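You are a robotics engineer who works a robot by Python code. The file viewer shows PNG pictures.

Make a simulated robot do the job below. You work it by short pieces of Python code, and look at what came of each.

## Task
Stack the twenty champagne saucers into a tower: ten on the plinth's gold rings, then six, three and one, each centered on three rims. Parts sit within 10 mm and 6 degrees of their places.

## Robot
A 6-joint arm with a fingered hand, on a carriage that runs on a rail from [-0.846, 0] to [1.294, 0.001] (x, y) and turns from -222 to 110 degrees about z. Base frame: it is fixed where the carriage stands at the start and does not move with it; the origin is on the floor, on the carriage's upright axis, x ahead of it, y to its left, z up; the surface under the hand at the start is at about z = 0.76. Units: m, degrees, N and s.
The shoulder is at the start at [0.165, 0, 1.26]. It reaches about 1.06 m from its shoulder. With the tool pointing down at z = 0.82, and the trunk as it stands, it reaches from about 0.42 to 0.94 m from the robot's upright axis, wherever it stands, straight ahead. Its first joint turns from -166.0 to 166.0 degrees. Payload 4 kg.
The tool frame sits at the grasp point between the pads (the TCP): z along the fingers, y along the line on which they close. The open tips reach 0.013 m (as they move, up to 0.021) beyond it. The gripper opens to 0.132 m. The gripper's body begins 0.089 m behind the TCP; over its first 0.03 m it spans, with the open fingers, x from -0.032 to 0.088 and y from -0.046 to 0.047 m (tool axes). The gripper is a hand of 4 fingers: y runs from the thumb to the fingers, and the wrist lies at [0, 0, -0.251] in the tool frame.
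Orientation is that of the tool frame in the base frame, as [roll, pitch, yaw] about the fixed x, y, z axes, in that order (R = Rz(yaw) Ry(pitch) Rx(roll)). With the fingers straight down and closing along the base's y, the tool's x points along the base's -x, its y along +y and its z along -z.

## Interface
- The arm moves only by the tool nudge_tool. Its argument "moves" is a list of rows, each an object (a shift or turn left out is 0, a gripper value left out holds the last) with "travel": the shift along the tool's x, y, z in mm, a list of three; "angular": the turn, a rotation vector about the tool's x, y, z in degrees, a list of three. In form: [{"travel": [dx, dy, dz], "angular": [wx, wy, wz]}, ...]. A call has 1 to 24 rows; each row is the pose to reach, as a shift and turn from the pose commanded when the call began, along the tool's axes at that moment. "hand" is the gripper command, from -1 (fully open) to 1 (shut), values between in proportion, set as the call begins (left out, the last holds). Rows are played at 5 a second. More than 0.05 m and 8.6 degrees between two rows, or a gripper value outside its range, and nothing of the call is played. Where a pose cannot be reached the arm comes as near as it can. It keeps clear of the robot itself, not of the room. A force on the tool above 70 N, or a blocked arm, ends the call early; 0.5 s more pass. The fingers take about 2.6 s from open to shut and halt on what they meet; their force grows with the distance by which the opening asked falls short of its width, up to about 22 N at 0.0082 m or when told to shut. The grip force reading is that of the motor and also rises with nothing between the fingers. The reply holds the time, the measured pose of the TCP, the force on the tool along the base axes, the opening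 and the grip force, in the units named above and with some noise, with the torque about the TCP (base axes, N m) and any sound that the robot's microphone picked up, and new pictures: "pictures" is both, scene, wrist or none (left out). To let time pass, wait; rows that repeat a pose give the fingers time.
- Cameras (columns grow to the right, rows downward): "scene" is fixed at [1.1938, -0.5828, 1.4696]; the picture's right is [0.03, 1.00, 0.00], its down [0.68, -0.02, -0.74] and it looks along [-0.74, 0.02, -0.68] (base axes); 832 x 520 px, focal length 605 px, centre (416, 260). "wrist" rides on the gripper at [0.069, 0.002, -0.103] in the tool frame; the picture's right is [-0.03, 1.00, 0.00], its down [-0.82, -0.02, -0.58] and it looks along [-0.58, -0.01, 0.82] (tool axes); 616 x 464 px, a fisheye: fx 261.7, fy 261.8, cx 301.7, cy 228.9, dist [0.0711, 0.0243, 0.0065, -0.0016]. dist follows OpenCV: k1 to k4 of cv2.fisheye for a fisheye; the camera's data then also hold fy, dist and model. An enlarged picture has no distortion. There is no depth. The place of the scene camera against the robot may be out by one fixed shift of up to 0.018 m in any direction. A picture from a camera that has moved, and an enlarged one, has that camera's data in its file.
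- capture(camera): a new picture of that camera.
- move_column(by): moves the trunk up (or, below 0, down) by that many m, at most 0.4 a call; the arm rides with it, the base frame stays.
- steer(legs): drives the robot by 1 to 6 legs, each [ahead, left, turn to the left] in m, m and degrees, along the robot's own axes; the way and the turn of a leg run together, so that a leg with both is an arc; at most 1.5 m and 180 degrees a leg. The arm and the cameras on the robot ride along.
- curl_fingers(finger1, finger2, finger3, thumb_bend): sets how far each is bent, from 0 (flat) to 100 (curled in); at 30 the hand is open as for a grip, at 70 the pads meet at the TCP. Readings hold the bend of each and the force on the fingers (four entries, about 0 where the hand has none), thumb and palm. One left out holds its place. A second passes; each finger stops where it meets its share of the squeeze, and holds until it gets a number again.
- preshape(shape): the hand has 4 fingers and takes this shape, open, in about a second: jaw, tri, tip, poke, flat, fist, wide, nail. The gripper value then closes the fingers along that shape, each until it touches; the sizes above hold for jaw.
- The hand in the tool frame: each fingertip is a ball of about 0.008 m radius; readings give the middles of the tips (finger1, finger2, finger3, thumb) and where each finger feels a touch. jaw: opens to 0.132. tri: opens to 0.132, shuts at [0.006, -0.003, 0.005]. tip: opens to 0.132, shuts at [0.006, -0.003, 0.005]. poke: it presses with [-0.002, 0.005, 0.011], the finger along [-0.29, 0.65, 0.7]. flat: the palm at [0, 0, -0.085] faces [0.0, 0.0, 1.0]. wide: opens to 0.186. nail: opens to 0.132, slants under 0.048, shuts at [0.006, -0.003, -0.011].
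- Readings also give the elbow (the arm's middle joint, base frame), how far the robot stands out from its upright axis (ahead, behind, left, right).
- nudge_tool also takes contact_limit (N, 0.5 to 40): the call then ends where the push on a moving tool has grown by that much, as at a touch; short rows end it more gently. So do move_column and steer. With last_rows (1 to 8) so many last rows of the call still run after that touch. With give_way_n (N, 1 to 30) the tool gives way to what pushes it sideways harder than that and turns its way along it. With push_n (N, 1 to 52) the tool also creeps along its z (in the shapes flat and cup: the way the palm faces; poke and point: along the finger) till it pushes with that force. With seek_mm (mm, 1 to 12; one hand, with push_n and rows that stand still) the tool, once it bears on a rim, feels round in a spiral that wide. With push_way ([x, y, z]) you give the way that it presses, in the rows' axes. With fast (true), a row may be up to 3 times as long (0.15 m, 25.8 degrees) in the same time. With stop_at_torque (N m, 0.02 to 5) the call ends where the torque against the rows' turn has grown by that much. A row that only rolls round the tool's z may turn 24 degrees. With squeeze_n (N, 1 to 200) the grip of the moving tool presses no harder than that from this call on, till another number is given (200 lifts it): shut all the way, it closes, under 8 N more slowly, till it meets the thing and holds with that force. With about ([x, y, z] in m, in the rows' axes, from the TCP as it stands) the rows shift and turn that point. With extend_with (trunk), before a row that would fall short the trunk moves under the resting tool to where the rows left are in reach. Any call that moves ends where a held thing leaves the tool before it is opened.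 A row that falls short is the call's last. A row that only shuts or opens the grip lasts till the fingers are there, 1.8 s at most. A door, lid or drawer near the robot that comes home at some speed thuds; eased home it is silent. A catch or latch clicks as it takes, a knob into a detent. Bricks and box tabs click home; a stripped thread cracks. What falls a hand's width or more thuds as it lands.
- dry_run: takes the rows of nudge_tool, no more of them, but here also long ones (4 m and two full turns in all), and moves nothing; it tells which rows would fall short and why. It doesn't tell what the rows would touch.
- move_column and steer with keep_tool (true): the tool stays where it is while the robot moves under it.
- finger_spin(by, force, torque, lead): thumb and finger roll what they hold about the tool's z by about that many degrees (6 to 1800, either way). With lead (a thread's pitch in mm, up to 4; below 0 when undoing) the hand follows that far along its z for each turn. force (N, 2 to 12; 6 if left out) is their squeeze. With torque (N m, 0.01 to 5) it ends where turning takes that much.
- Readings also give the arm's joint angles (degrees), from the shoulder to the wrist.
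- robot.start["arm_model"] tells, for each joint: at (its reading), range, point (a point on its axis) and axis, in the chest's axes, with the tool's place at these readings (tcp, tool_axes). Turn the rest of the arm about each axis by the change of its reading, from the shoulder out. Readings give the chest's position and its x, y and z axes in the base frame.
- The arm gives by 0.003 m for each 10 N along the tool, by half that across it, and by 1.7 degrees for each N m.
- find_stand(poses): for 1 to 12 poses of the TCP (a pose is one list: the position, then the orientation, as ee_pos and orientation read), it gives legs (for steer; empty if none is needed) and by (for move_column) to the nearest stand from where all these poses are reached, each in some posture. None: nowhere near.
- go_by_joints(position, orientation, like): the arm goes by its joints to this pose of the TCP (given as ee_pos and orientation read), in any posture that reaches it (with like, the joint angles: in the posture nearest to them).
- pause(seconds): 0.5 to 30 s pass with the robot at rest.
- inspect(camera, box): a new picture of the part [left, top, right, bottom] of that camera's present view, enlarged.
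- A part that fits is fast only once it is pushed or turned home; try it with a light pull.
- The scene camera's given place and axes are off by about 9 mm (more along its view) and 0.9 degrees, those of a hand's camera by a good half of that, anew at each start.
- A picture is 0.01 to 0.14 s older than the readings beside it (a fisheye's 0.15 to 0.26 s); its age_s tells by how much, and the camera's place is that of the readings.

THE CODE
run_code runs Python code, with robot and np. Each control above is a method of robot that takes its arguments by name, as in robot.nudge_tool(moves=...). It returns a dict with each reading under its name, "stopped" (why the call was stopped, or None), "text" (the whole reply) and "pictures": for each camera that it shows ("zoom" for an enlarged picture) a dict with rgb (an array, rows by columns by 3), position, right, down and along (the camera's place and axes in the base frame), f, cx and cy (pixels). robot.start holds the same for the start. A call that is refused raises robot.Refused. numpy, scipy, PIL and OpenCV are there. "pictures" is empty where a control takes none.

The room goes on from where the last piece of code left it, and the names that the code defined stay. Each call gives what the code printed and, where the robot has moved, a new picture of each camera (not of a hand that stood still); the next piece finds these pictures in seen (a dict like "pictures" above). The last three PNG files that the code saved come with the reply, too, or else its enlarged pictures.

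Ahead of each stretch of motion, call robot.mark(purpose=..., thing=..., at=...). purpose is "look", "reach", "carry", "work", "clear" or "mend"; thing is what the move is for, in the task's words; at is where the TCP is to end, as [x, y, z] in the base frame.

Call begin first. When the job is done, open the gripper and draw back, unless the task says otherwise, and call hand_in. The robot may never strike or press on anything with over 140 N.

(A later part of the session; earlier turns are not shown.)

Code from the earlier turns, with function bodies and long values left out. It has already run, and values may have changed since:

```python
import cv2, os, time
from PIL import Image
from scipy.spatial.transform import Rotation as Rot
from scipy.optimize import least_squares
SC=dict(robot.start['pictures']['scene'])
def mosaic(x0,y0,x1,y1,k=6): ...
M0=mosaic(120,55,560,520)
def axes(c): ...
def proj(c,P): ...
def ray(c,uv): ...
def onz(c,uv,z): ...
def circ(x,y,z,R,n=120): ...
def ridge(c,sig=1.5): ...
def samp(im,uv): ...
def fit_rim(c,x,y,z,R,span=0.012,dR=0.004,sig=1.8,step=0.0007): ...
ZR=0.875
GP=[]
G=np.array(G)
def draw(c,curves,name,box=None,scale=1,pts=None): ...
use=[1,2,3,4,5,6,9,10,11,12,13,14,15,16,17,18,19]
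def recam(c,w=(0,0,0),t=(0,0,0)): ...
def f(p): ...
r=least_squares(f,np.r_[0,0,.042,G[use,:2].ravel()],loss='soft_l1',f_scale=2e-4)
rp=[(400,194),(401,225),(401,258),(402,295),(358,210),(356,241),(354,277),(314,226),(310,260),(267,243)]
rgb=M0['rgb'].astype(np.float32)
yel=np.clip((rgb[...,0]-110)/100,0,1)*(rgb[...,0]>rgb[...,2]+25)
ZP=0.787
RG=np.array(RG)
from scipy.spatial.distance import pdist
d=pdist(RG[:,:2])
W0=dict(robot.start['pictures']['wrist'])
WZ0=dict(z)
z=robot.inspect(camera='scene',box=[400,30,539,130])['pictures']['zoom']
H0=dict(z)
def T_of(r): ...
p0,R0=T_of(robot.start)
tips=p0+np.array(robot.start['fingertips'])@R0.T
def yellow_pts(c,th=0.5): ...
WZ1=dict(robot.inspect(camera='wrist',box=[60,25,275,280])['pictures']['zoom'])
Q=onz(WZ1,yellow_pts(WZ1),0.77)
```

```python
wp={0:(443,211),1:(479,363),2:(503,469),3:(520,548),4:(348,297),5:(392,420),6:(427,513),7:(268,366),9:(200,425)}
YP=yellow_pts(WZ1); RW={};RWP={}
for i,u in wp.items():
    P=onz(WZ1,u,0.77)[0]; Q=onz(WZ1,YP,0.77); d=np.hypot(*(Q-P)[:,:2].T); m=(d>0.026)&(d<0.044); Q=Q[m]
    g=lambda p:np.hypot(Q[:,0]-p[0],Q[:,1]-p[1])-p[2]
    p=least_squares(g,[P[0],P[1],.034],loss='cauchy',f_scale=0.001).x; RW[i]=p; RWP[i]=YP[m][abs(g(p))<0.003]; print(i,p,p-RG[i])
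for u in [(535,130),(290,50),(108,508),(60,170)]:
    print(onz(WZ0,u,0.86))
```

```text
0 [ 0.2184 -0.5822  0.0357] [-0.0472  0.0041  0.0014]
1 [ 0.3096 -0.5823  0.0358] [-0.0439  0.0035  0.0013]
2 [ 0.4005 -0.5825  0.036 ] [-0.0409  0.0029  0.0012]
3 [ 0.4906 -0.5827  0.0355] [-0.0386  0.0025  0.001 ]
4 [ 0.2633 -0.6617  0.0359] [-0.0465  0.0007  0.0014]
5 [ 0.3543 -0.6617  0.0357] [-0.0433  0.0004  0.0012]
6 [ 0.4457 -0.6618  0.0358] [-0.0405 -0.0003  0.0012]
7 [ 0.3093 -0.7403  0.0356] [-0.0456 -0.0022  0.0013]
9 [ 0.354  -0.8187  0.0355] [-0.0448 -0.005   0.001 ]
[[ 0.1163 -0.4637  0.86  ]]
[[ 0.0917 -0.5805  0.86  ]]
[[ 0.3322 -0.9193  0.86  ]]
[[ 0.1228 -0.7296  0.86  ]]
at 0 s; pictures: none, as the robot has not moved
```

```python
from scipy.sparse import lil_matrix
# observations: (kind 's'/'w', cam, tool R, object key, pixel pts)
def light(c): return {k:v for k,v in c.items() if k in('position','right','down','along','f','cx','cy','fy','dist','model')}
def sub(p,n=24): return p[np.linspace(0,len(p)-1,min(n,len(p))).astype(int)]
def sub_ang(p,n=24):
    a=np.arctan2(*(p-p.mean(0)).T); return sub(p[np.argsort(a)],n)
OBS=[]
for i in range(20):
    if i!=8: OBS.append(('s',light(M0),None,('g',i),sub(GP[i]),0.0003))
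v,uu=np.nonzero(yel>0.5); YS=np.c_[uu,v].astype(float); Q=onz(M0,YS,ZP)
for i in range(10):
    m=abs(np.hypot(*(Q[:,:2]-RG[i,:2]).T)-RG[i,2])<0.003
    OBS.append(('s',light(M0),None,('r',i),sub_ang(YS[m],60),0.002))
for i in RWP: OBS.append(('w',light(WZ1),R0,('r',i),sub_ang(RWP[i],60),0.002))
for i in [16,19,12,15,10,18,6]:
    p,pts=fit_rim(M0,G[i,0],G[i,1],0.775,0.029,span=0.001,dR=0.0003,sig=1.2,step=0.0003); print('foot',i,p)
    if p[3]>70: OBS.append(('s',light(M0),None,('f',i),sub(pts),0.0004))
for i,(x,y) in {6:(0.114,-0.468),5:(0.08,-0.583),2:(0.117,-0.737),9:(0.335,-0.922)}.items():
    p,pts=fit_rim(WZ0,x,y,0.865,0.0434,span=0.015,dR=0.002,sig=1.2); print(i,p)
    if i!=9: OBS.append(('w',light(WZ0),R0,('g',i),sub(pts),0.0006))
PTS=[(light(H0),tips[1],(638.5,459.5),0.002),(light(H0),tips[2],(161,468.5),0.002)]
CAL=dict(sw=np.zeros(3),st=np.zeros(3),ww=np.zeros(3),wt=np.zeros(3),zr=0.865,zp=0.772,zf=0.763,R=0.0434,Rr=0.0355,Rf=0.0298)
XY={('g',i):np.array([1.1938-0.02+(G[i,0]-1.1938)*1.028,-0.58+(G[i,1]+0.5828)*1.028]) for i in range(20)}
XY.update({('r',i):RG[i,:2]+[-0.043,0] for i in range(10)})
def fixs(c,cal=None): cal=cal or CAL; return recam(c,cal['sw'],cal['st'])
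def fixw(c,Rt,cal=None): cal=cal or CAL; return recam(c,Rt@cal['ww'],Rt@cal['wt'])
WPTS=[]
def bundle(verbose=True):
    global CAL
    keys=sorted({('g',o[3][1]) if o[3][0]=='f' else o[3] for o in OBS}); ix={k:18+2*j for j,k in enumerate(keys)}
    def unpack(p): return dict(sw=p[0:3],st=p[3:6],ww=p[6:9],wt=p[9:12],zr=p[12],zp=p[13],zf=p[14],R=p[15],Rr=p[16],Rf=p[17])
    x0=np.r_[CAL['sw'],CAL['st'],CAL['ww'],CAL['wt'],[CAL[k] for k in('zr','zp','zf','R','Rr','Rf')],np.concatenate([XY[k] for k in keys])]
    def f(p,split=False):
        cal=unpack(p); out=[]
        for kind,c,Rt,k,pts,sg in OBS:
            cc=fixs(c,cal) if kind=='s' else fixw(c,Rt,cal)
            z,R={'g':(cal['zr'],cal['R']),'r':(cal['zp'],cal['Rr']),'f':(cal['zf'],cal['Rf'])}[k[0]]
            j=ix[('g',k[1]) if k[0]=='f' else k]; Q=onz(cc,pts,z)
            out.append((np.hypot(Q[:,0]-p[j],Q[:,1]-p[j+1])-R)/sg*0.0434/cal['R']*0.5)
        for c,P,uv,sg in PTS:
            cc=fixs(c,cal); out.append((proj(cc,P)[0]-uv)/cc['f']*np.linalg.norm(P-cc['position'])/sg)
        for c,Rt,P,uv,sg in WPTS:
            cc=fixw(c,Rt,cal); d=ray(cc,uv)[0]; e=P-cc['position']; out.append((e-d*(e@d))/sg)
        out.append(np.r_[cal['sw']/0.012,cal['st']/0.013,cal['ww']/0.007,cal['wt']/0.004,(cal['zf']-0.763)/0.005])
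        return out if split else np.concatenate(out)
    r=least_squares(f,x0,loss='soft_l1',f_scale=2,x_scale=0.001)
    CAL=unpack(r.x)
    for k in keys: XY[k]=r.x[ix[k]:ix[k]+2].copy()
    sd=np.sqrt(np.diag(np.linalg.inv(r.jac.T@r.jac)))
    if verbose: print({k:np.round(v,4) for k,v in CAL.items()}); print('sd',sd[:20])
    return f(r.x,True)
res=bundle()
for k in XY: print(k,XY[k])
for i in (0,9,11,12,1):
    print(i,robot.find_stand(poses=[[*XY['g',i],0.86,180,0,90],[*XY['g',i],0.95,180,0,90]]))
```

```text
foot 16 [  0.827   -0.584    0.0289 132.       0.3916]
foot 19 [  0.8388  -0.477    0.0289 133.       0.4019]
foot 12 [  0.7846  -0.8414   0.0289 123.       0.3405]
foot 15 [  0.6381  -0.6174   0.029  156.       0.4171]
foot 10 [  0.5256  -0.8672   0.029  169.       0.3633]
foot 18 [  0.7306  -0.4781   0.029  118.       0.3794]
foot 6 [ 0.1653 -0.4714  0.0309 75.      0.2094]
6 [  0.1194  -0.4642   0.0437 116.       0.3086]
5 [ 0.0811 -0.5802  0.0439 88.      0.2671]
2 [ 0.1191 -0.7341  0.0436 91.      0.2537]
9 [ 0.3305 -0.9078  0.0445  7.      0.1872]
{'sw': array([-0.0025, -0.0007, -0.0061]), 'st': array([-0.0151,  0.003 ,  0.0112]), 'ww': array([-0.0007, -0.0059, -0.0022]), 'wt': array([ 0.0009,  0.0016, -0.0019]), 'zr': np.float64(0.8673), 'zp': np.float64(0.7743), 'zf': np.float64(0.7637), 'R': np.float64(0.0435), 'Rr': np.float64(0.0356), 'Rf': np.float64(0.03)}
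sd [0.0007 0.0006 0.0057 0.0093 0.0053 0.0053 0.0026 0.0035 0.0057 0.0034 0.0016 0.0023 0.0024 0.0031 0.0031 0.0004 0.0004 0.0003 0.0047 0.0052]
('g', 0) [ 0.1156 -0.9551]
('g', 1) [-0.0109 -0.8275]
('g', 2) [ 0.1205 -0.7312]
('g', 3) [-0.0644 -0.6973]
('g', 4) [-0.0495 -0.5786]
('g', 5) [ 0.0825 -0.5782]
('g', 6) [ 0.1202 -0.4626]
('g', 7) [ 0.0099 -0.4702]
('g', 8) [-0.1002 -0.4779]
('g', 9) [ 0.3368 -0.9187]
('g', 10) [ 0.4875 -0.8708]
('g', 11) [ 0.6224 -0.8975]
('g', 12) [ 0.7546 -0.8459]
('g', 13) [ 0.7232 -0.6884]
('g', 14) [ 0.8261 -0.6886]
('g', 15) [ 0.6056 -0.6138]
('g', 16) [ 0.8006 -0.5804]
('g', 17) [ 0.5792 -0.4626]
('g', 18) [ 0.7021 -0.4707]
('g', 19) [ 0.8136 -0.4703]
('r', 0) [ 0.2193 -0.5792]
('r', 1) [ 0.3101 -0.5795]
('r', 2) [ 0.4014 -0.5793]
('r', 3) [ 0.4911 -0.5799]
('r', 4) [ 0.2642 -0.6583]
('r', 5) [ 0.3546 -0.6584]
('r', 6) [ 0.4463 -0.6586]
('r', 7) [ 0.3103 -0.7365]
('r', 8) [ 0.4007 -0.7377]
('r', 9) [ 0.3547 -0.8151]
0 {'stopped': None, 'text': 'legs: [[0.0745, 0.0, 0.0], [0.0, 0.0, -90.0]]\nby: -0.2', 'legs': [[0.0745, 0.0, 0.0], [0.0, 0.0, -90.0]], 'by': -0.2, 'pictures': {}}
9 {'stopped': None, 'text': 'legs: [[0.2245, 0.0001, 0.0], [0.0, 0.0, -90.0]]\nby: -0.2', 'legs': [[0.2245, 0.0001, 0.0], [0.0, 0.0, -90.0]], 'by': -0.2, 'pictures': {}}
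11 {'stopped': None, 'text': 'legs: [[0.4495, 0.0002, 0.0], [0.0, 0.0, -60.0]]\nby: -0.2', 'legs': [[0.4495, 0.0002, 0.0], [0.0, 0.0, -60.0]], 'by': -0.2, 'pictures': {}}
12 {'stopped': None, 'text': 'legs: [[0.3745, 0.0002, 0.0], [0.0, 0.0, -60.0]]\nby: -0.2', 'legs': [[0.3745, 0.0002, 0.0], [0.0, 0.0, -60.0]], 'by': -0.2, 'pictures': {}}
1 {'stopped': None, 'text': 'legs: [[0.0, 0.0, -60.0]]\nby: -0.1', 'legs': [[0.0, 0.0, -60.0]], 'by': -0.1, 'pictures': {}}
at 0 s; pictures: scene, wrist
```

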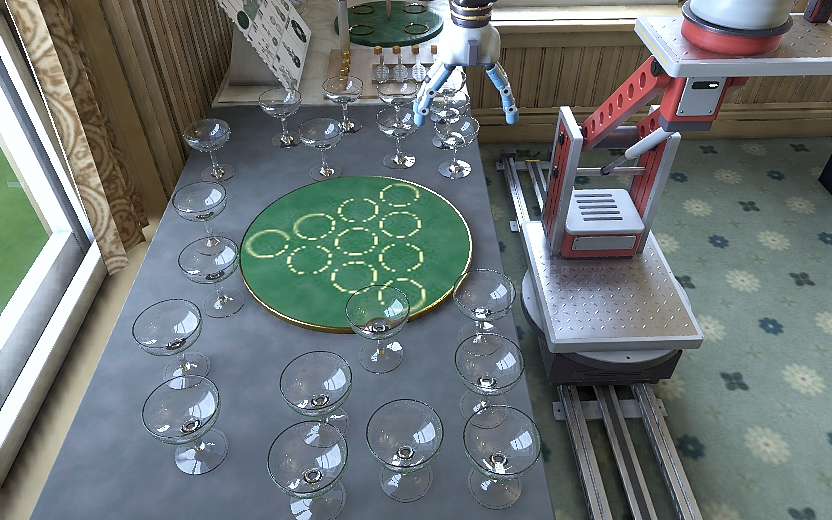

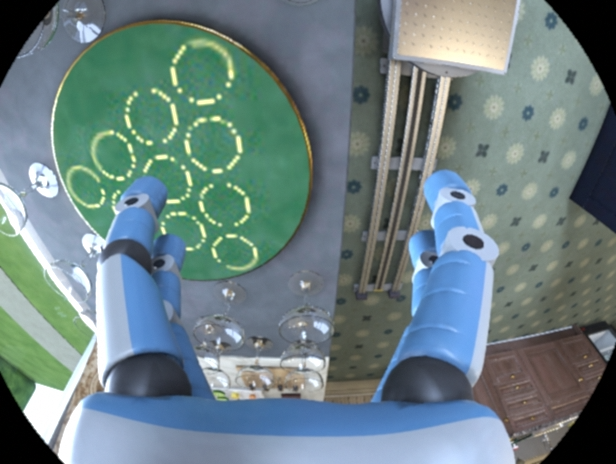

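```python
def Rdown(psi): return Rot.from_euler('xyz',[180,0,psi],degrees=True).as_matrix()
def yaw_of(R): return np.degrees(np.arctan2(R[1,0],R[0,0]))
CMD=dict(p=p0.copy(),R=Rdown(180),psi=180.)
LAST=robot.start
def clearance(xy,psi,others,w=0.106,xs=(-0.018,0.018),rf=0.0105):
    if len(others)==0: return 1.
    R=Rdown(psi)[:2,:2]; F=np.array([[x,s*y] for x in xs for s in(-1,1) for y in np.linspace(0.049,w/2+0.008,4)])@R.T+xy
    return np.linalg.norm(F[:,None]-np.array(others)[None],axis=2).min()-0.0443-rf
def rounded(W,rad):
    W=[np.array(w,float) for w in W]; out=[W[0]]
    rad=[rad]*(len(W)-2) if np.isscalar(rad) else rad
    for i in range(1,len(W)-1):
        a,b,c=W[i-1],W[i],W[i+1]; la,lc=np.linalg.norm(a-b),np.linalg.norm(c-b)
        r=rad[i-1]; ra,rc=(r,r) if np.isscalar(r) else r
        ra=min(ra,la*(1 if i==1 else .5)); rc=min(rc,lc*(1 if i==len(W)-2 else .5))
        A=b+(a-b)/la*ra; C=b+(c-b)/lc*rc
        out+=list(np.linspace(out[-1],A,30)[1:]); t=np.linspace(0,1,40)[1:,None]
        out+=list((1-t)**2*A+2*t*(1-t)*b+t**2*C)
    out+=list(np.linspace(out[-1],W[-1],30)[1:]); P=np.array(out)
    s=np.r_[0,np.cumsum(np.linalg.norm(np.diff(P,axis=0),axis=1))]; k=np.r_[True,np.diff(s)>1e-9]
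    S=np.linspace(0,s[-1],400); return np.c_[[np.interp(S,s[k],P[k,j]) for j in range(3)]].T,S
def plan(W,R1=None,rad=0.06,turn=(0,1),v=0.22,acc=0.35,dec=0.22,om=40,p0=None,R0=None):
    p0=CMD['p'] if p0 is None else p0; R0=CMD['R'] if R0 is None else R0; R1=R0 if R1 is None else R1
    P,S=rounded([p0]+list(W),rad); L=S[-1]; ds=S[1]
    rv=Rot.from_matrix(R1@R0.T).as_rotvec(); ang=np.degrees(np.linalg.norm(rv))
    u=np.clip((S/L-turn[0])/(turn[1]-turn[0]),0,1); u=0.5*u+0.5*(u*u*(3-2*u)) if turn!=(0,1) else u
    vm=np.minimum(v,om/np.maximum(np.gradient(u,S)*ang,1e-6))
    kap=np.linalg.norm(np.gradient(np.gradient(P,S,axis=0),S,axis=0),axis=1); vm=np.minimum(vm,np.sqrt(0.7/np.maximum(kap,1e-6)))
    vm[0]=0; vm[-1]=0
    for i in range(1,400): vm[i]=min(vm[i],np.sqrt(vm[i-1]**2+2*acc*ds))
    for i in range(398,-1,-1): vm[i]=min(vm[i],np.sqrt(vm[i+1]**2+2*dec*ds))
    T=np.r_[0,np.cumsum(2*ds/(vm[1:]+vm[:-1]))]; n=int(np.ceil(T[-1]/0.2))
    if n>24: print('long path',n); n=24
    s=np.interp(np.linspace(0,T[-1],n+1)[1:],T,S)
    return [(np.array([np.interp(x,S,P[:,j]) for j in range(3)]),Rot.from_rotvec(rv*np.interp(x,S,u)).as_matrix()@R0) for x in s]
def rows(poses):
    return [dict(travel=[float(a) for a in CMD['R'].T@(p-CMD['p'])*1000],angular=[float(a) for a in Rot.from_matrix(CMD['R'].T@R).as_rotvec(degrees=True)]) for p,R in poses]
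def show(r):
    print('t',r['time_s'],'pos',r['ee_pos'],'ori',r['orientation'],'F',r['wrist_force'],'w',r['grip_width'],'gf',r['grip_force'],'ff',r['finger forces'],'stop',r['stopped'])
def go(poses,quiet=False,**kw):
    global LAST
    r=robot.nudge_tool(moves=rows(poses),**kw); LAST=r
    if r['stopped'] is None: CMD['p'],CMD['R']=poses[-1][0].copy(),poses[-1][1].copy()
    else: print('STOPPED',r['text']); CMD['p'],CMD['R']=T_of(r)
    if not quiet: show(r)
    return r
def hv(w): return float(1-w/0.066)
XY['g',8]=np.array([-0.100,-0.472])
TABLE=set(range(20))
left=set(TABLE)
for g in [6,7,8,5,4,2,3,1,0,9,10,11,15,12,13,17,14,16,18,19]:
    left.discard(g); print(g,{ps:int(1000*clearance(XY['g',g],ps,[XY['g',j] for j in left])) for ps in range(30,181,15)})
P=plan([[*XY['g',6],0.99],[*XY['g',6],0.925]],Rdown(135),rad=[(0.12,0.065)]); print(len(P)); print(robot.dry_run(moves=rows(P))['text'])
```

```text
6 {30: 20, 45: 11, 60: -1, 75: -7, 90: -4, 105: -7, 120: -5, 135: 4, 150: 3, 165: 6, 180: 3}
7 {30: 14, 45: 8, 60: -3, 75: -8, 90: -3, 105: -8, 120: -4, 135: 5, 150: 9, 165: 5, 180: 8}
8 {30: 2, 45: 0, 60: 6, 75: 18, 90: 33, 105: 47, 120: 52, 135: 38, 150: 24, 165: 10, 180: 1}
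5 {30: 39, 45: 27, 60: 17, 75: 13, 90: 18, 105: 13, 120: 16, 135: 27, 150: 41, 165: 41, 180: 39}
4 {30: 9, 45: 22, 60: 37, 75: 50, 90: 51, 105: 38, 120: 23, 135: 9, 150: 2, 165: 2, 180: 2}
2 {30: 84, 45: 74, 60: 69, 75: 61, 90: 50, 105: 44, 120: 46, 135: 45, 150: 45, 165: 51, 180: 63}
3 {30: 23, 45: 23, 60: 29, 75: 42, 90: 57, 105: 70, 120: 70, 135: 57, 150: 41, 165: 29, 180: 22}
1 {30: 61, 45: 65, 60: 61, 75: 64, 90: 72, 105: 86, 120: 101, 135: 113, 150: 100, 165: 85, 180: 72}
0 {30: 137, 45: 123, 60: 112, 75: 106, 90: 106, 105: 107, 120: 106, 135: 110, 150: 120, 165: 134, 180: 148}
9 {30: 82, 45: 68, 60: 54, 75: 43, 90: 39, 105: 42, 120: 40, 135: 41, 150: 49, 165: 62, 180: 77}
10 {30: 35, 45: 24, 60: 19, 75: 21, 90: 19, 105: 20, 120: 29, 135: 42, 150: 57, 165: 70, 180: 64}
11 {30: 70, 45: 57, 60: 42, 75: 30, 90: 23, 105: 25, 120: 24, 135: 24, 150: 31, 165: 44, 180: 59}
15 {30: 23, 45: 21, 60: 24, 75: 20, 90: 25, 105: 36, 120: 50, 135: 54, 150: 43, 165: 36, 180: 35}
12 {30: 42, 45: 46, 60: 57, 75: 71, 90: 84, 105: 70, 120: 59, 135: 54, 150: 51, 165: 43, 180: 42}
13 {30: 16, 45: 1, 60: -11, 75: -15, 90: -9, 105: -15, 120: -11, 135: 1, 150: 16, 165: 14, 180: 20}
17 {30: 29, 45: 15, 60: 6, 75: 5, 90: 7, 105: 4, 120: 10, 135: 22, 150: 37, 165: 50, 180: 57}
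14 {30: -7, 45: -2, 60: 9, 75: 25, 90: 38, 105: 48, 120: 35, 135: 21, 150: 6, 165: -4, 180: -7}
16 {30: 0, 45: 14, 60: 29, 75: 33, 90: 44, 105: 30, 120: 16, 135: 2, 150: -6, 165: -6, 180: -5}
18 {30: 24, 45: 8, 60: -2, 75: -6, 90: -1, 105: -6, 120: -3, 135: 8, 150: 23, 165: 36, 180: 50}
19 {30: 1000, 45: 1000, 60: 1000, 75: 1000, 90: 1000, 105: 1000, 120: 1000, 135: 1000, 150: 1000, 165: 1000, 180: 1000}
10
every row is in reach
fingertips at the last pose, as now bent (base frame): [[0.16, -0.399, 0.92], [0.186, -0.424, 0.92], [0.081, -0.529, 0.92], [0.056, -0.503, 0.92]]
at 0 s; pictures: scene, wrist
```

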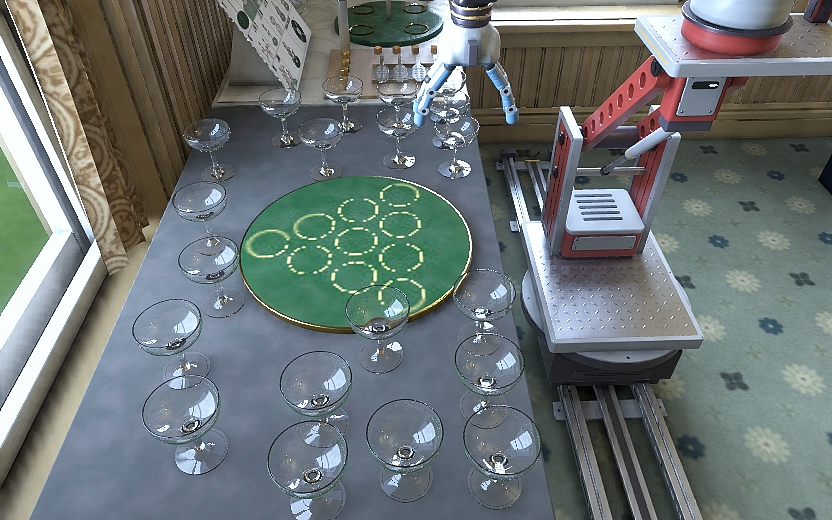

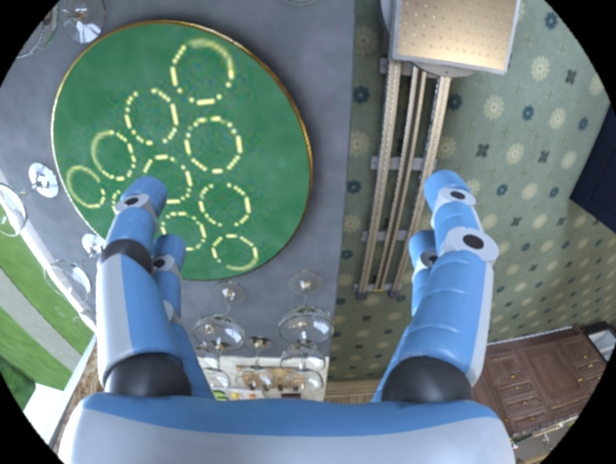

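```python
g=2
P=plan([[*XY['g',g],0.99],[*XY['g',g],0.92]],Rdown(90),rad=[(0.2,0.07)]); print(len(P)); d=robot.dry_run(moves=rows(P))['text']; print(d)
assert 'every row is in reach' in d
robot.mark(purpose='reach',thing='champagne saucer',at=[*map(float,XY['g',g]),0.862])
r=go(P,hand=hv(0.112),squeeze_n=10); print(r['text'])
```

```text
15
every row is in reach
fingertips at the last pose, as now bent (base frame): [[0.195, -0.714, 0.915], [0.195, -0.75, 0.915], [0.047, -0.75, 0.915], [0.047, -0.714, 0.915]]
t 3.5 pos [0.1213, -0.7326, 0.9213] ori [-179.8, 0.2, 90.0] F [-0.8, -0.2, -0.3] w 0.1097 gf 0.1 ff [0.1, 0.0, 0.0, 0.1, 0.0, 0.0] stop None
time_s: 3.5
ee_pos: [0.1213, -0.7326, 0.9213]
orientation: [-179.8, 0.2, 90.0]
wrist_force: [-0.8, -0.2, -0.3]
moment: [0.01, -0.01, 0.0]
grip_width: 0.1097
grip_force: 0.1
shape: jaw
bend: [36.0, 36.0, 36.0, 37.0]
finger forces: [0.1, 0.0, 0.0, 0.1, 0.0, 0.0]
fingertips: [[0.0186, 0.0642, 0.0048], [-0.0179, 0.0641, 0.0055], [-0.018, -0.064, 0.0055], [0.0176, -0.0641, 0.0047]]
joint angles: [93.4, 69.5, 0.0, 58.3, -0.1, 52.0, -93.3]
elbow: [0.1393, -0.4125, 1.3713]
joints allow a turn about the tool's z of: [260.0, -80.0]
trunk travel left (down, up): [-0.574, 0.054]
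robot x, y, heading: [-0.0008, -0.0008, -0.1]
stands out: [1.524, 1.076, 0.238, 0.782]
chest position: [0.1641, 0.0009, 1.2593]
chest axes: [[1.0, 0.0, 0.0], [0.0, 1.0, 0.0], [0.0, 0.0, 1.0]]
at 4 s; pictures: scene, wrist
```

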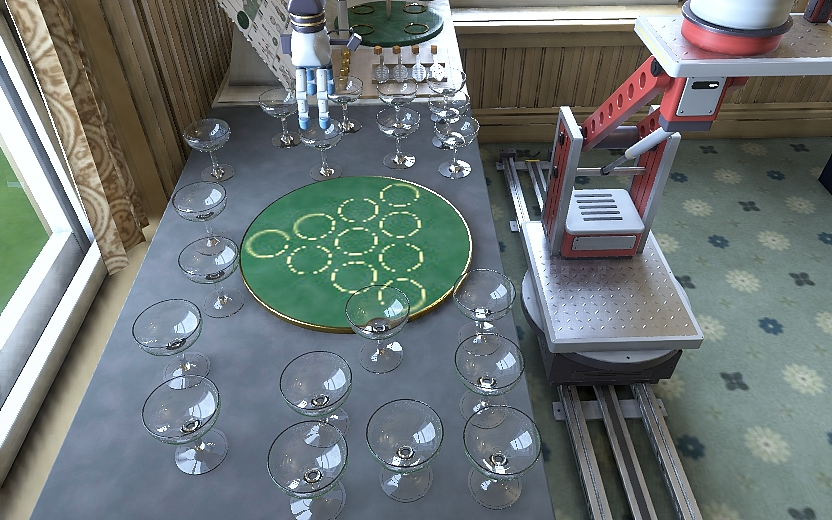

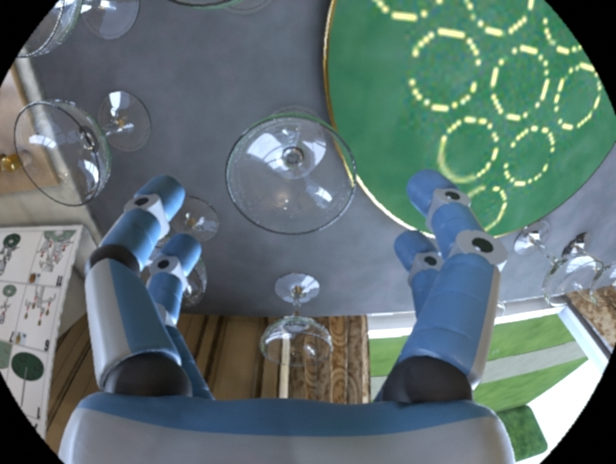

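```python
Rt=T_of(LAST)[1]
def zoomw(P,base,Rt,pad=12):
    uv=proj(fixw(base,Rt),P); a=uv.min(0)-pad; b=uv.max(0)+pad
    c=(a+b)/2; h=max((b-a).max()/2,52); h=min(h,230)
    c=np.clip(c,h,[616-h,464-h])
    z=robot.inspect(camera='wrist',box=[float(c[0]-h),float(c[1]-h),float(c[0]+h),float(c[1]+h)])
    return dict(z['pictures']['zoom'])
base=dict(seen['wrist']); tiles=[]; NEW=[]
def tile(c,curves,s=400):
    im=c['rgb'].copy()
    for cv_ in curves:
        for u in proj(c,cv_):
            if np.all(abs(u)<1e4): cv2.circle(im,(int(round(u[0])),int(round(u[1]))),2,(255,0,0),-1)
    return cv2.resize(im,(s*im.shape[1]//im.shape[0],s),interpolation=cv2.INTER_AREA)
for i in (2,3,0,5,4):
    z=zoomw(circ(*XY['g',i],CAL['zr'],CAL['R']),base,Rt); c=fixw(z,Rt)
    p,pts=fit_rim(c,*XY['g',i],CAL['zr'],CAL['R'],span=0.012,dR=0.002,sig=1.8); print(i,p,p[:2]-XY['g',i],z['position'],z['along'])
    tiles.append(tile(c,[circ(p[0],p[1],CAL['zr'],p[2],30)])); NEW.append((i,z,p,pts))
zr_=dict(robot.inspect(camera='wrist',box=[390,0,616,226])['pictures']['zoom'])
tiles.append(tile(fixw(zr_,Rt),[circ(*XY['r',i],CAL['zp'],CAL['Rr'],12) for i in range(10)]))
Image.fromarray(np.vstack([np.hstack(tiles[:3]),np.hstack(tiles[3:])])).save('a.png')
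H1=dict(robot.inspect(camera='scene',box=[250,60,389,147])['pictures']['zoom'])
def tips_of(r): p,R=T_of(r); return p+np.array(r['fingertips'])@R.T
draw(fixs(H1),[tips_of(LAST)]+[circ(*t,0.008,12) for t in tips_of(LAST)],'b.png',scale=1.5)
```

```text
2 [  0.1136  -0.7376   0.0434 171.       0.5835] [-0.0069 -0.0064] [ 0.1217 -0.6629  1.0246] [-0.017  -0.5793 -0.815 ]
3 [ -0.0716  -0.7032   0.0434 153.       0.5021] [-0.0071 -0.0059] [ 0.1217 -0.6629  1.0246] [-0.017  -0.5793 -0.815 ]
0 [ 0.1079 -0.9616  0.0438 65.      0.3353] [-0.0077 -0.0065] [ 0.1217 -0.6629  1.0246] [-0.017  -0.5793 -0.815 ]
5 [ 0.0763 -0.584   0.0437 39.      0.149 ] [-0.0062 -0.0058] [ 0.1217 -0.6629  1.0246] [-0.017  -0.5793 -0.815 ]
4 [-0.0566 -0.5841  0.0442 80.      0.2682] [-0.0071 -0.0055] [ 0.1217 -0.6629  1.0246] [-0.017  -0.5793 -0.815 ]
at 4 s; pictures: a.png, b.png
```

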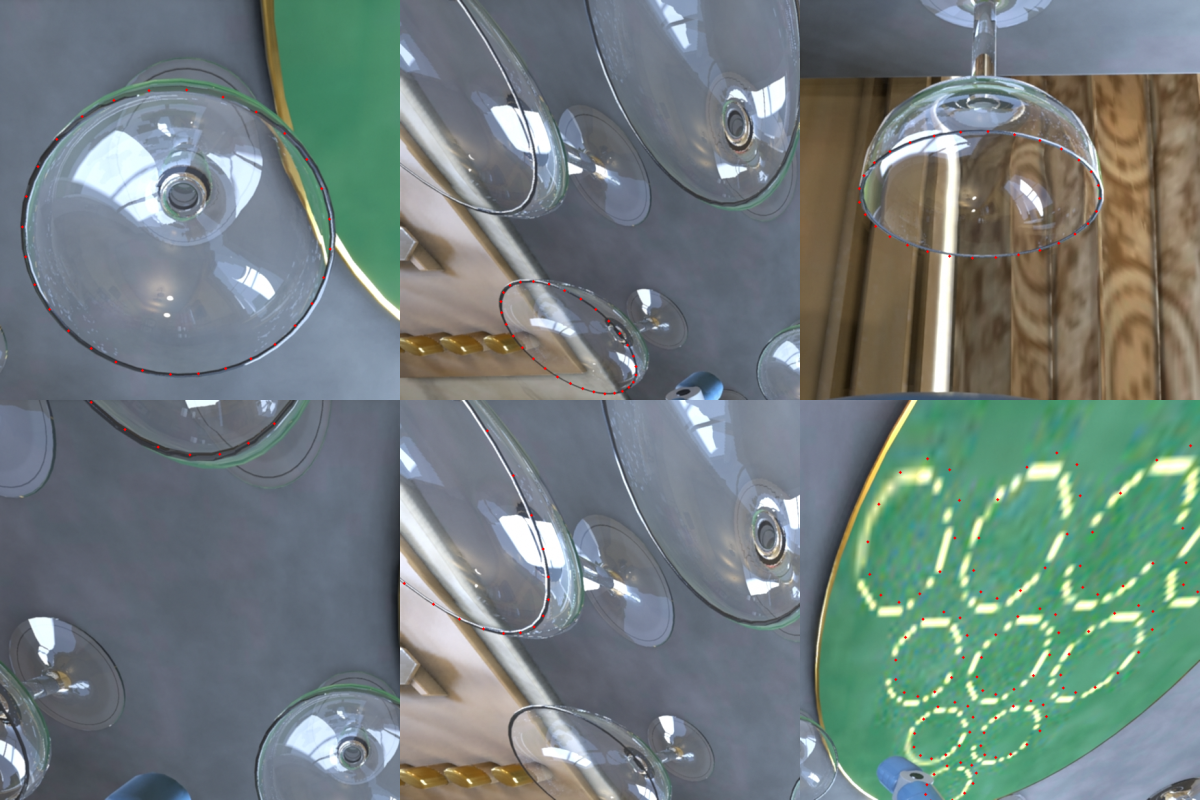

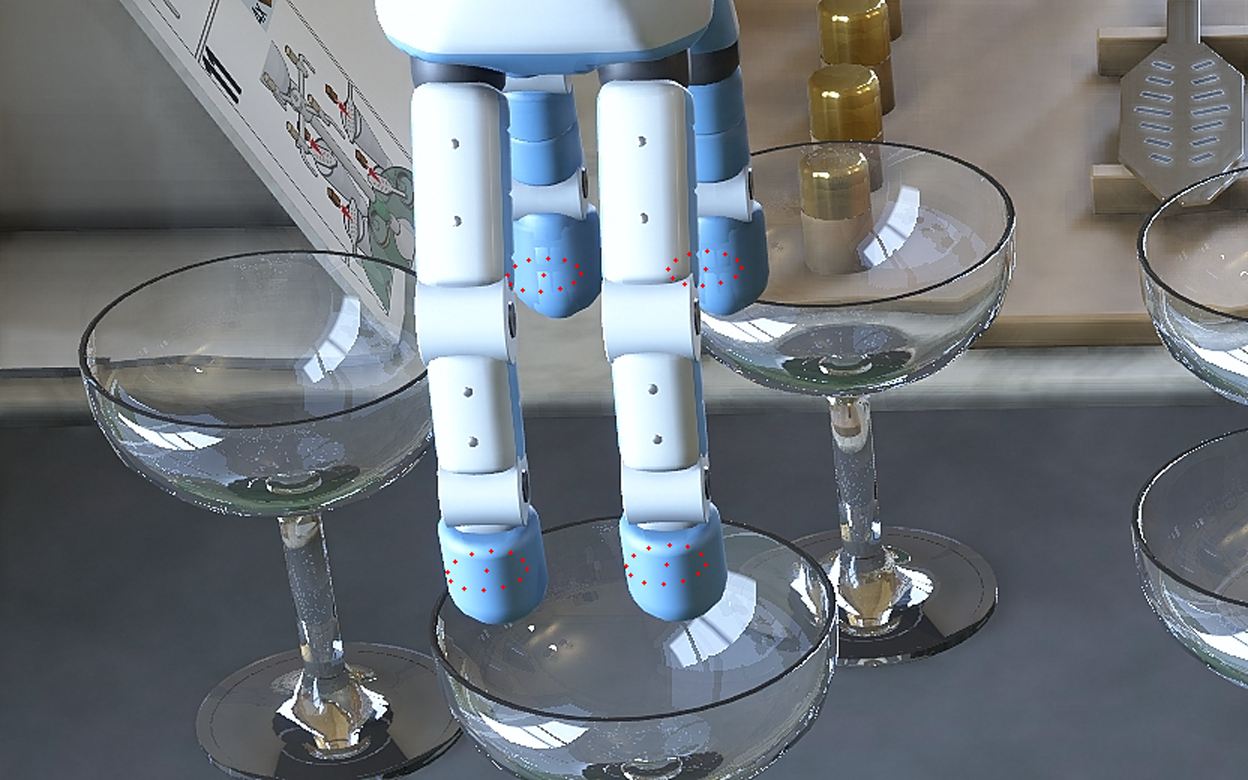

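```python
for i,z,p,pts in NEW: OBS.append(('w',light(z),Rt,('g',i),sub(pts),0.0004 if i in(2,3) else 0.0007))
Y=yellow_pts(zr_); Q=onz(fixw(zr_,Rt),Y,CAL['zp'])
for i in (1,2,3,4,5,6,7,8):
    m=abs(np.hypot(*(Q[:,:2]-XY['r',i]-[-0.006,-0.006]).T)-CAL['Rr'])<0.005
    if m.sum()>100: OBS.append(('w',light(zr_),Rt,('r',i),sub_ang(Y[m],40),0.0025))
tp=tips_of(LAST); print(tp,proj(fixs(H1),tp)*1.5)
for j,u in {2:(494,569),3:(673,567),1:(555,271),0:(723,268)}.items(): PTS.append((light(H1),tp[j],np.array(u)/1.5,0.002))
# glass 8, now in the clear
z=dict(robot.inspect(camera='scene',box=[380,50,519,137])['pictures']['zoom'])
for i in (8,7):
    p,pts=fit_rim(fixs(z),*XY['g',i],CAL['zr'],CAL['R'],span=0.012,dR=0.001); print(i,p); XY['g',i]=p[:2]; OBS.append(('s',light(z),None,('g',i),sub(pts),0.0003))
res=bundle()
print([ (o[0],o[3],round(float(np.sqrt((e**2).mean())*2),1)) for o,e in zip(OBS,res)]); print(res[len(OBS):])
for k in XY: print(k,XY[k])
```

```text
[[ 0.1855 -0.714   0.9162]
 [ 0.1854 -0.7505  0.9156]
 [ 0.0573 -0.7506  0.9161]
 [ 0.0572 -0.715   0.9168]] [[665.3164 564.1214]
 [486.6387 570.0186]
 [543.6921 274.0907]
 [704.3437 267.9871]]
8 [ -0.0961  -0.4679   0.0434 161.       0.5859]
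7 [  0.0098  -0.4702   0.0434 145.       0.5692]
{'sw': array([-0.0026, -0.0004, -0.0118]), 'st': array([-0.0205, -0.0029,  0.009 ]), 'ww': array([ 0.0011, -0.0073,  0.0016]), 'wt': array([0.0074, 0.0017, 0.0008]), 'zr': np.float64(0.8648), 'zp': np.float64(0.7719), 'zf': np.float64(0.7612), 'R': np.float64(0.0436), 'Rr': np.float64(0.0357), 'Rf': np.float64(0.03)}
sd [0.0006 0.0005 0.0044 0.0057 0.005  0.0034 0.001  0.0011 0.0044 0.0008 0.0007 0.0016 0.0014 0.0015 0.0015 0.0002 0.0002 0.0002 0.0019 0.0023]
[('s', ('g', 0), 0.6), ('s', ('g', 1), 0.5), ('s', ('g', 2), 0.6), ('s', ('g', 3), 0.6), ('s', ('g', 4), 0.6), ('s', ('g', 5), 0.7), ('s', ('g', 6), 1.1), ('s', ('g', 7), 0.7), ('s', ('g', 9), 0.5), ('s', ('g', 10), 0.5), ('s', ('g', 11), 0.5), ('s', ('g', 12), 0.7), ('s', ('g', 13), 0.5), ('s', ('g', 14), 0.6), ('s', ('g', 15), 0.6), ('s', ('g', 16), 0.6), ('s', ('g', 17), 0.7), ('s', ('g', 18), 0.6), ('s', ('g', 19), 0.6), ('s', ('r', 0), 0.7), ('s', ('r', 1), 0.7), ('s', ('r', 2), 0.7), ('s', ('r', 3), 0.7), ('s', ('r', 4), 0.7), ('s', ('r', 5), 0.8), ('s', ('r', 6), 0.8), ('s', ('r', 7), 0.7), ('s', ('r', 8), 0.6), ('s', ('r', 9), 0.6), ('w', ('r', 0), 0.8), ('w', ('r', 1), 0.7), ('w', ('r', 2), 0.8), ('w', ('r', 3), 0.7), ('w', ('r', 4), 0.8), ('w', ('r', 5), 0.8), ('w', ('r', 6), 0.8), ('w', ('r', 7), 0.7), ('w', ('r', 9), 0.7), ('s', ('f', 16), 0.6), ('s', ('f', 19), 0.6), ('s', ('f', 12), 0.8), ('s', ('f', 15), 0.4), ('s', ('f', 10), 0.5), ('s', ('f', 18), 0.5), ('s', ('f', 6), 4.5), ('w', ('g', 6), 0.4), ('w', ('g', 5), 0.4), ('w', ('g', 2), 0.5), ('w', ('g', 2), 0.5), ('w', ('g', 3), 0.6), ('w', ('g', 0), 0.5), ('w', ('g', 5), 0.5), ('w', ('g', 4), 0.5), ('w', ('r', 1), 0.8), ('w', ('r', 2), 0.8), ('w', ('r', 3), 0.8), ('w', ('r', 4), 0.7), ('w', ('r', 5), 0.8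), ('w', ('r', 6), 0.7), ('w', ('r', 7), 0.8), ('w', ('r', 8), 0.6), ('s', ('g', 8), 0.8), ('s', ('g', 7), 0.7)]
[array([0.7175, 0.0689]), array([1.1199, 0.1816]), array([  5.1443, -33.56  ]), array([  3.1017, -33.974 ]), array([-7.5227, 32.5292]), array([-6.2527, 32.0209]), array([-0.2135, -0.0312, -0.982 , -1.5744, -0.2226,  0.6929,  0.1512, -1.0428,  0.2355,  1.8412,  0.426 ,  0.2017, -0.3576])]
('g', 0) [ 0.1067 -0.9554]
('g', 1) [-0.0191 -0.8269]
('g', 2) [ 0.1131 -0.7313]
('g', 3) [-0.072  -0.6963]
('g', 4) [-0.0563 -0.5776]
('g', 5) [ 0.0759 -0.5779]
('g', 6) [ 0.1143 -0.4625]
('g', 7) [ 0.0038 -0.4694]
('g', 8) [-0.1024 -0.4664]
('g', 9) [ 0.3285 -0.9202]
('g', 10) [ 0.4797 -0.8731]
('g', 11) [ 0.6146 -0.9005]
('g', 12) [ 0.7473 -0.8496]
('g', 13) [ 0.7167 -0.6918]
('g', 14) [ 0.8197 -0.6926]
('g', 15) [ 0.5995 -0.6165]
('g', 16) [ 0.7948 -0.5842]
('g', 17) [ 0.5739 -0.4651]
('g', 18) [ 0.6968 -0.4738]
('g', 19) [ 0.8084 -0.4741]
('r', 0) [ 0.213  -0.5797]
('r', 1) [ 0.304  -0.5805]
('r', 2) [ 0.3951 -0.5808]
('r', 3) [ 0.4851 -0.5819]
('r', 4) [ 0.2576 -0.6591]
('r', 5) [ 0.3481 -0.6599]
('r', 6) [ 0.4399 -0.6604]
('r', 7) [ 0.3032 -0.7376]
('r', 8) [ 0.3937 -0.7392]
('r', 9) [ 0.3474 -0.8166]
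at 4 s; pictures: 049_zoom.png
```

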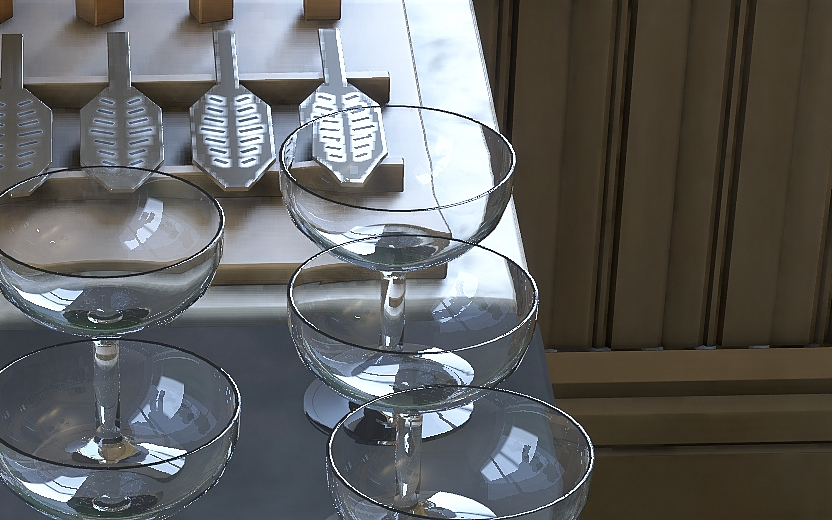

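```python
PTS=PTS[:2]
for j,u in {1:(494,569),0:(673,567),2:(555,271),3:(723,268)}.items(): PTS.append((light(H1),tp[j],np.array(u)/1.5,0.002))
OBS=[o for o in OBS if o[3]!=('f',6)]
res=bundle(); print(res[len(OBS):]); print(XY['g',2],XY['r',1])
z=dict(robot.inspect(camera='wrist',box=[120,90,500,330])['pictures']['zoom'])
c=fixw(z,Rt)
def ball(t,c,r=0.008):
    d=t-c['position']; d/=np.linalg.norm(d); a=np.cross(d,[0,1,0.1]); a/=np.linalg.norm(a); b=np.cross(d,a); th=np.linspace(0,6.28,20)[:,None]
    return t+r*(np.cos(th)*a+np.sin(th)*b)
draw(c,[ball(t,c) for t in tp],'a.png',scale=1.5)
```

```text
{'sw': array([-0.0024,  0.0003, -0.0072]), 'st': array([-0.0088,  0.0015,  0.0135]), 'ww': array([ 0.0019, -0.0072, -0.0035]), 'wt': array([0.0064, 0.003 , 0.    ]), 'zr': np.float64(0.864), 'zp': np.float64(0.7699), 'zf': np.float64(0.7597), 'R': np.float64(0.044), 'Rr': np.float64(0.036), 'Rf': np.float64(0.0302)}
sd [0.0006 0.0006 0.0038 0.004  0.0043 0.0023 0.0009 0.0011 0.0039 0.0006 0.0007 0.001  0.0009 0.0011 0.0011 0.0002 0.0002 0.0001 0.0017 0.0016]
[array([-0.6721, -0.2522]), array([ 0.6047, -0.3402]), array([-0.1027,  0.1722]), array([-0.2437, -0.25  ]), array([-0.737 ,  0.6745]), array([-1.693 ,  0.3044]), array([-0.197 ,  0.0276, -0.6035, -0.6749,  0.1135,  1.0403,  0.2715, -1.0269, -0.4963,  1.6009,  0.7512,  0.0002, -0.6649])]
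[ 0.1145 -0.733 ] [ 0.3064 -0.5799]
at 4 s; pictures: a.png
```

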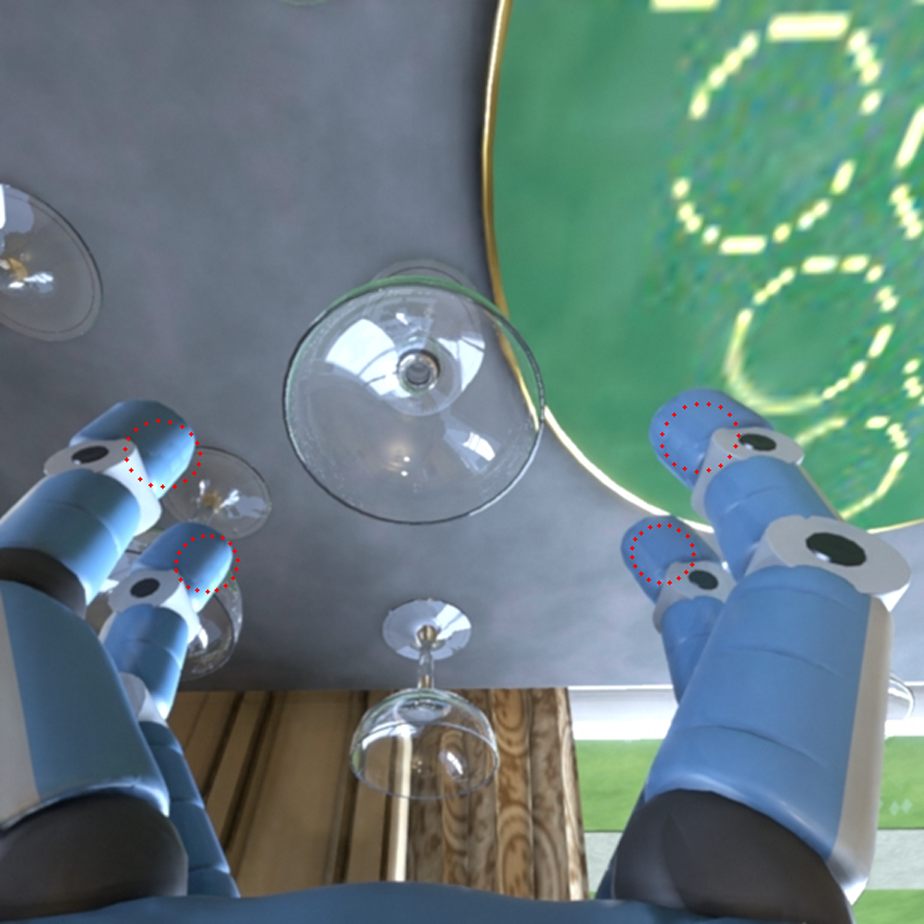

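```python
print(proj(c,tp)*1.5)
for j,u in {3:(148,448),0:(700,437),2:(196,561),1:(662,553)}.items(): WPTS.append((light(z),Rt,tp[j],np.array(u)/1.5,0.001))
res=bundle(); print(XY['g',2],XY['r',1])
g=2; zg=CAL['zr']-0.004
P=plan([[*XY['g',g],0.90],[*XY['g',g],zg]],rad=0.02,v=0.1); print(len(P))
robot.mark(purpose='reach',thing='champagne saucer',at=[*map(float,XY['g',g]),float(zg)])
r=go(P); print(CMD['p'])
def zs(P,k=6):
    uv=proj(fixs(SC),P); c=uv.mean(0); w,h=416/k,260/k; c=np.clip(c,[w,h],[832-w,520-h])
    return dict(robot.inspect(camera='scene',box=[float(c[0]-w),float(c[1]-h),float(c[0]+w),float(c[1]+h)])['pictures']['zoom'])
def fit3(c,P,R=None,span=0.006,zs_=(0,),sig=1.8):
    R=R or CAL['R']
    p,pts=fit_rim(c,P[0],P[1],P[2],R,span=span,dR=0.002,sig=sig)
    C=np.array([p[0],p[1],P[2]]); return p,c['position']+(C-c['position'])*R/p[2],pts
Rt=T_of(r)[1]; zw=dict(robot.inspect(camera='wrist',box=[170,80,430,340])['pictures']['zoom']); c=fixw(zw,Rt)
p,C,pts=fit3(c,[*XY['g',g],CAL['zr']],sig=2.5); print(p,C,Rt.T@(C-T_of(r)[0]))
draw(c,[circ(*C,CAL['R'],30)],'a.png')
z=zs(np.array([*XY['g',g],0.85])); Image.fromarray(z['rgb']).save('b.png')
```

```text
[[698.5289 437.125 ]
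 [661.128  553.1775]
 [206.9348 562.7079]
 [162.9954 453.5863]]
{'sw': array([-0.0024,  0.0004, -0.0046]), 'st': array([-0.0055,  0.0043,  0.0144]), 'ww': array([ 0.0025, -0.0067, -0.0061]), 'wt': array([0.006 , 0.0037, 0.0003]), 'zr': np.float64(0.8633), 'zp': np.float64(0.7689), 'zf': np.float64(0.7587), 'R': np.float64(0.0441), 'Rr': np.float64(0.0361), 'Rf': np.float64(0.0302)}
sd [0.0006 0.0005 0.0024 0.0031 0.0028 0.0016 0.0009 0.0011 0.0023 0.0005 0.0004 0.0006 0.0008 0.001  0.001  0.0001 0.0002 0.0001 0.001  0.0012]
[ 0.1153 -0.7335] [ 0.3072 -0.5794]
5
t 5.0 pos [0.1162, -0.7332, 0.8589] ori [-179.9, 0.0, 90.0] F [0.0, 1.2, -0.1] w 0.1097 gf 0.1 ff [0.0, 0.0, 0.1, 0.0, 0.0, 0.0] stop None
[ 0.1153 -0.7335  0.8593]
[  0.116   -0.732    0.0428 157.       0.446 ] [ 0.1158 -0.7342  0.8604] [-0.001  -0.0004 -0.0015]
at 5 s; pictures: scene, wrist, a.png, b.png
```

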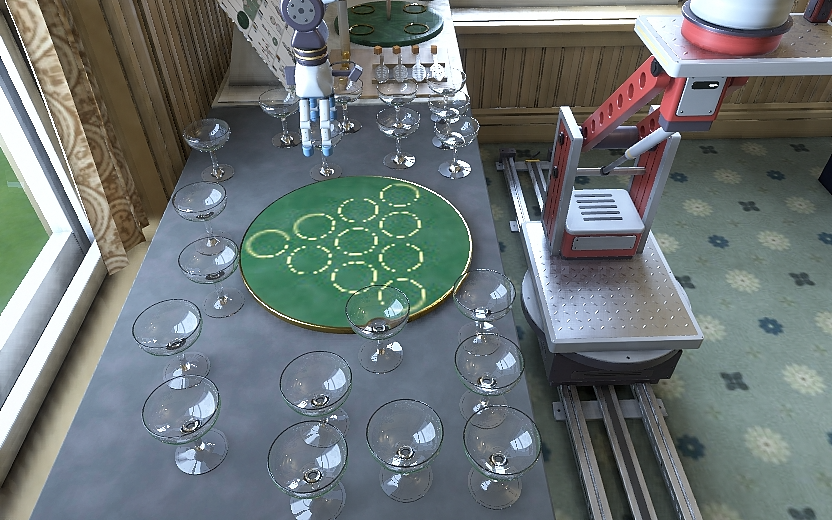

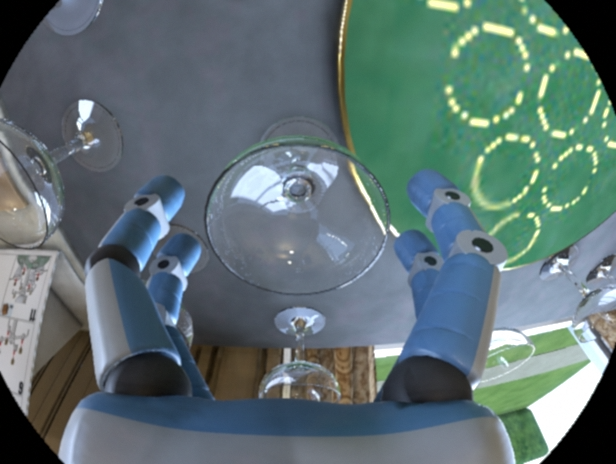

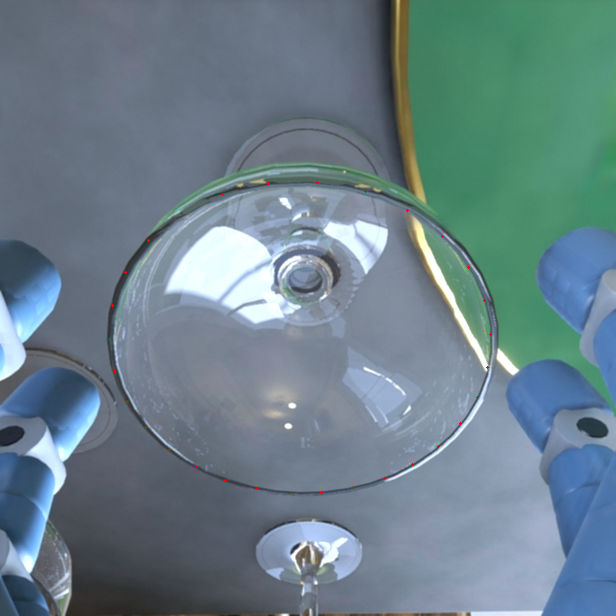

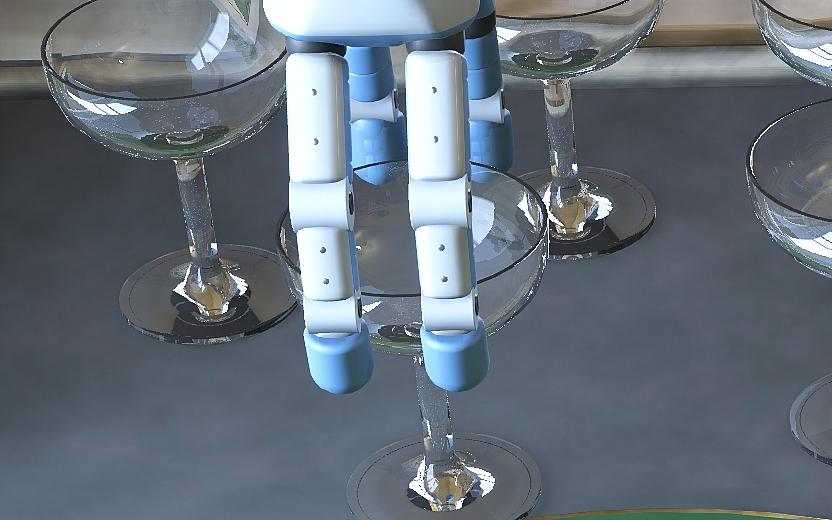

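```python
for k in range(4):
    r_=robot.capture(camera='wrist'); q=r_['pictures']['wrist']; print(q['position'],q['along'],q['right'],[k for k in r_ if k!='pictures'])
# nominal mount
MW_R=R0.T@axes(W0).T; MW_p=R0.T@(W0['position']-p0); print(MW_p,MW_R)
def tool_of(c):
    R=axes(c).T@MW_R.T; return c['position']-R@MW_p,R
print(tool_of(zw)[0],tool_of(zr_)[0],tool_of(WPTS[0][0])[0])
```

```text
[ 0.1167 -0.6651  0.9612] [-0.014  -0.5766 -0.8169] [ 0.9997 -0.0237 -0.0003] ['stopped', 'text', 'taken']
[ 0.1167 -0.6651  0.9612] [-0.014  -0.5766 -0.8169] [ 0.9997 -0.0237 -0.0003] ['stopped', 'text', 'taken']
[ 0.1167 -0.6651  0.9612] [-0.014  -0.5766 -0.8169] [ 0.9997 -0.0237 -0.0003] ['stopped', 'text', 'taken']
[ 0.1167 -0.6651  0.9612] [-0.014  -0.5766 -0.8169] [ 0.9997 -0.0237 -0.0003] ['stopped', 'text', 'taken']
[ 0.0692  0.0013 -0.103 ] [[-0.0242 -0.8158 -0.5778]
 [ 0.9997 -0.0204 -0.0131]
 [-0.0012 -0.578   0.816 ]]
[ 0.1153 -0.7341  0.8581] [ 0.1199 -0.7323  0.9217] [ 0.1199 -0.7323  0.9217]
at 5 s; pictures: none, as the robot has not moved
```

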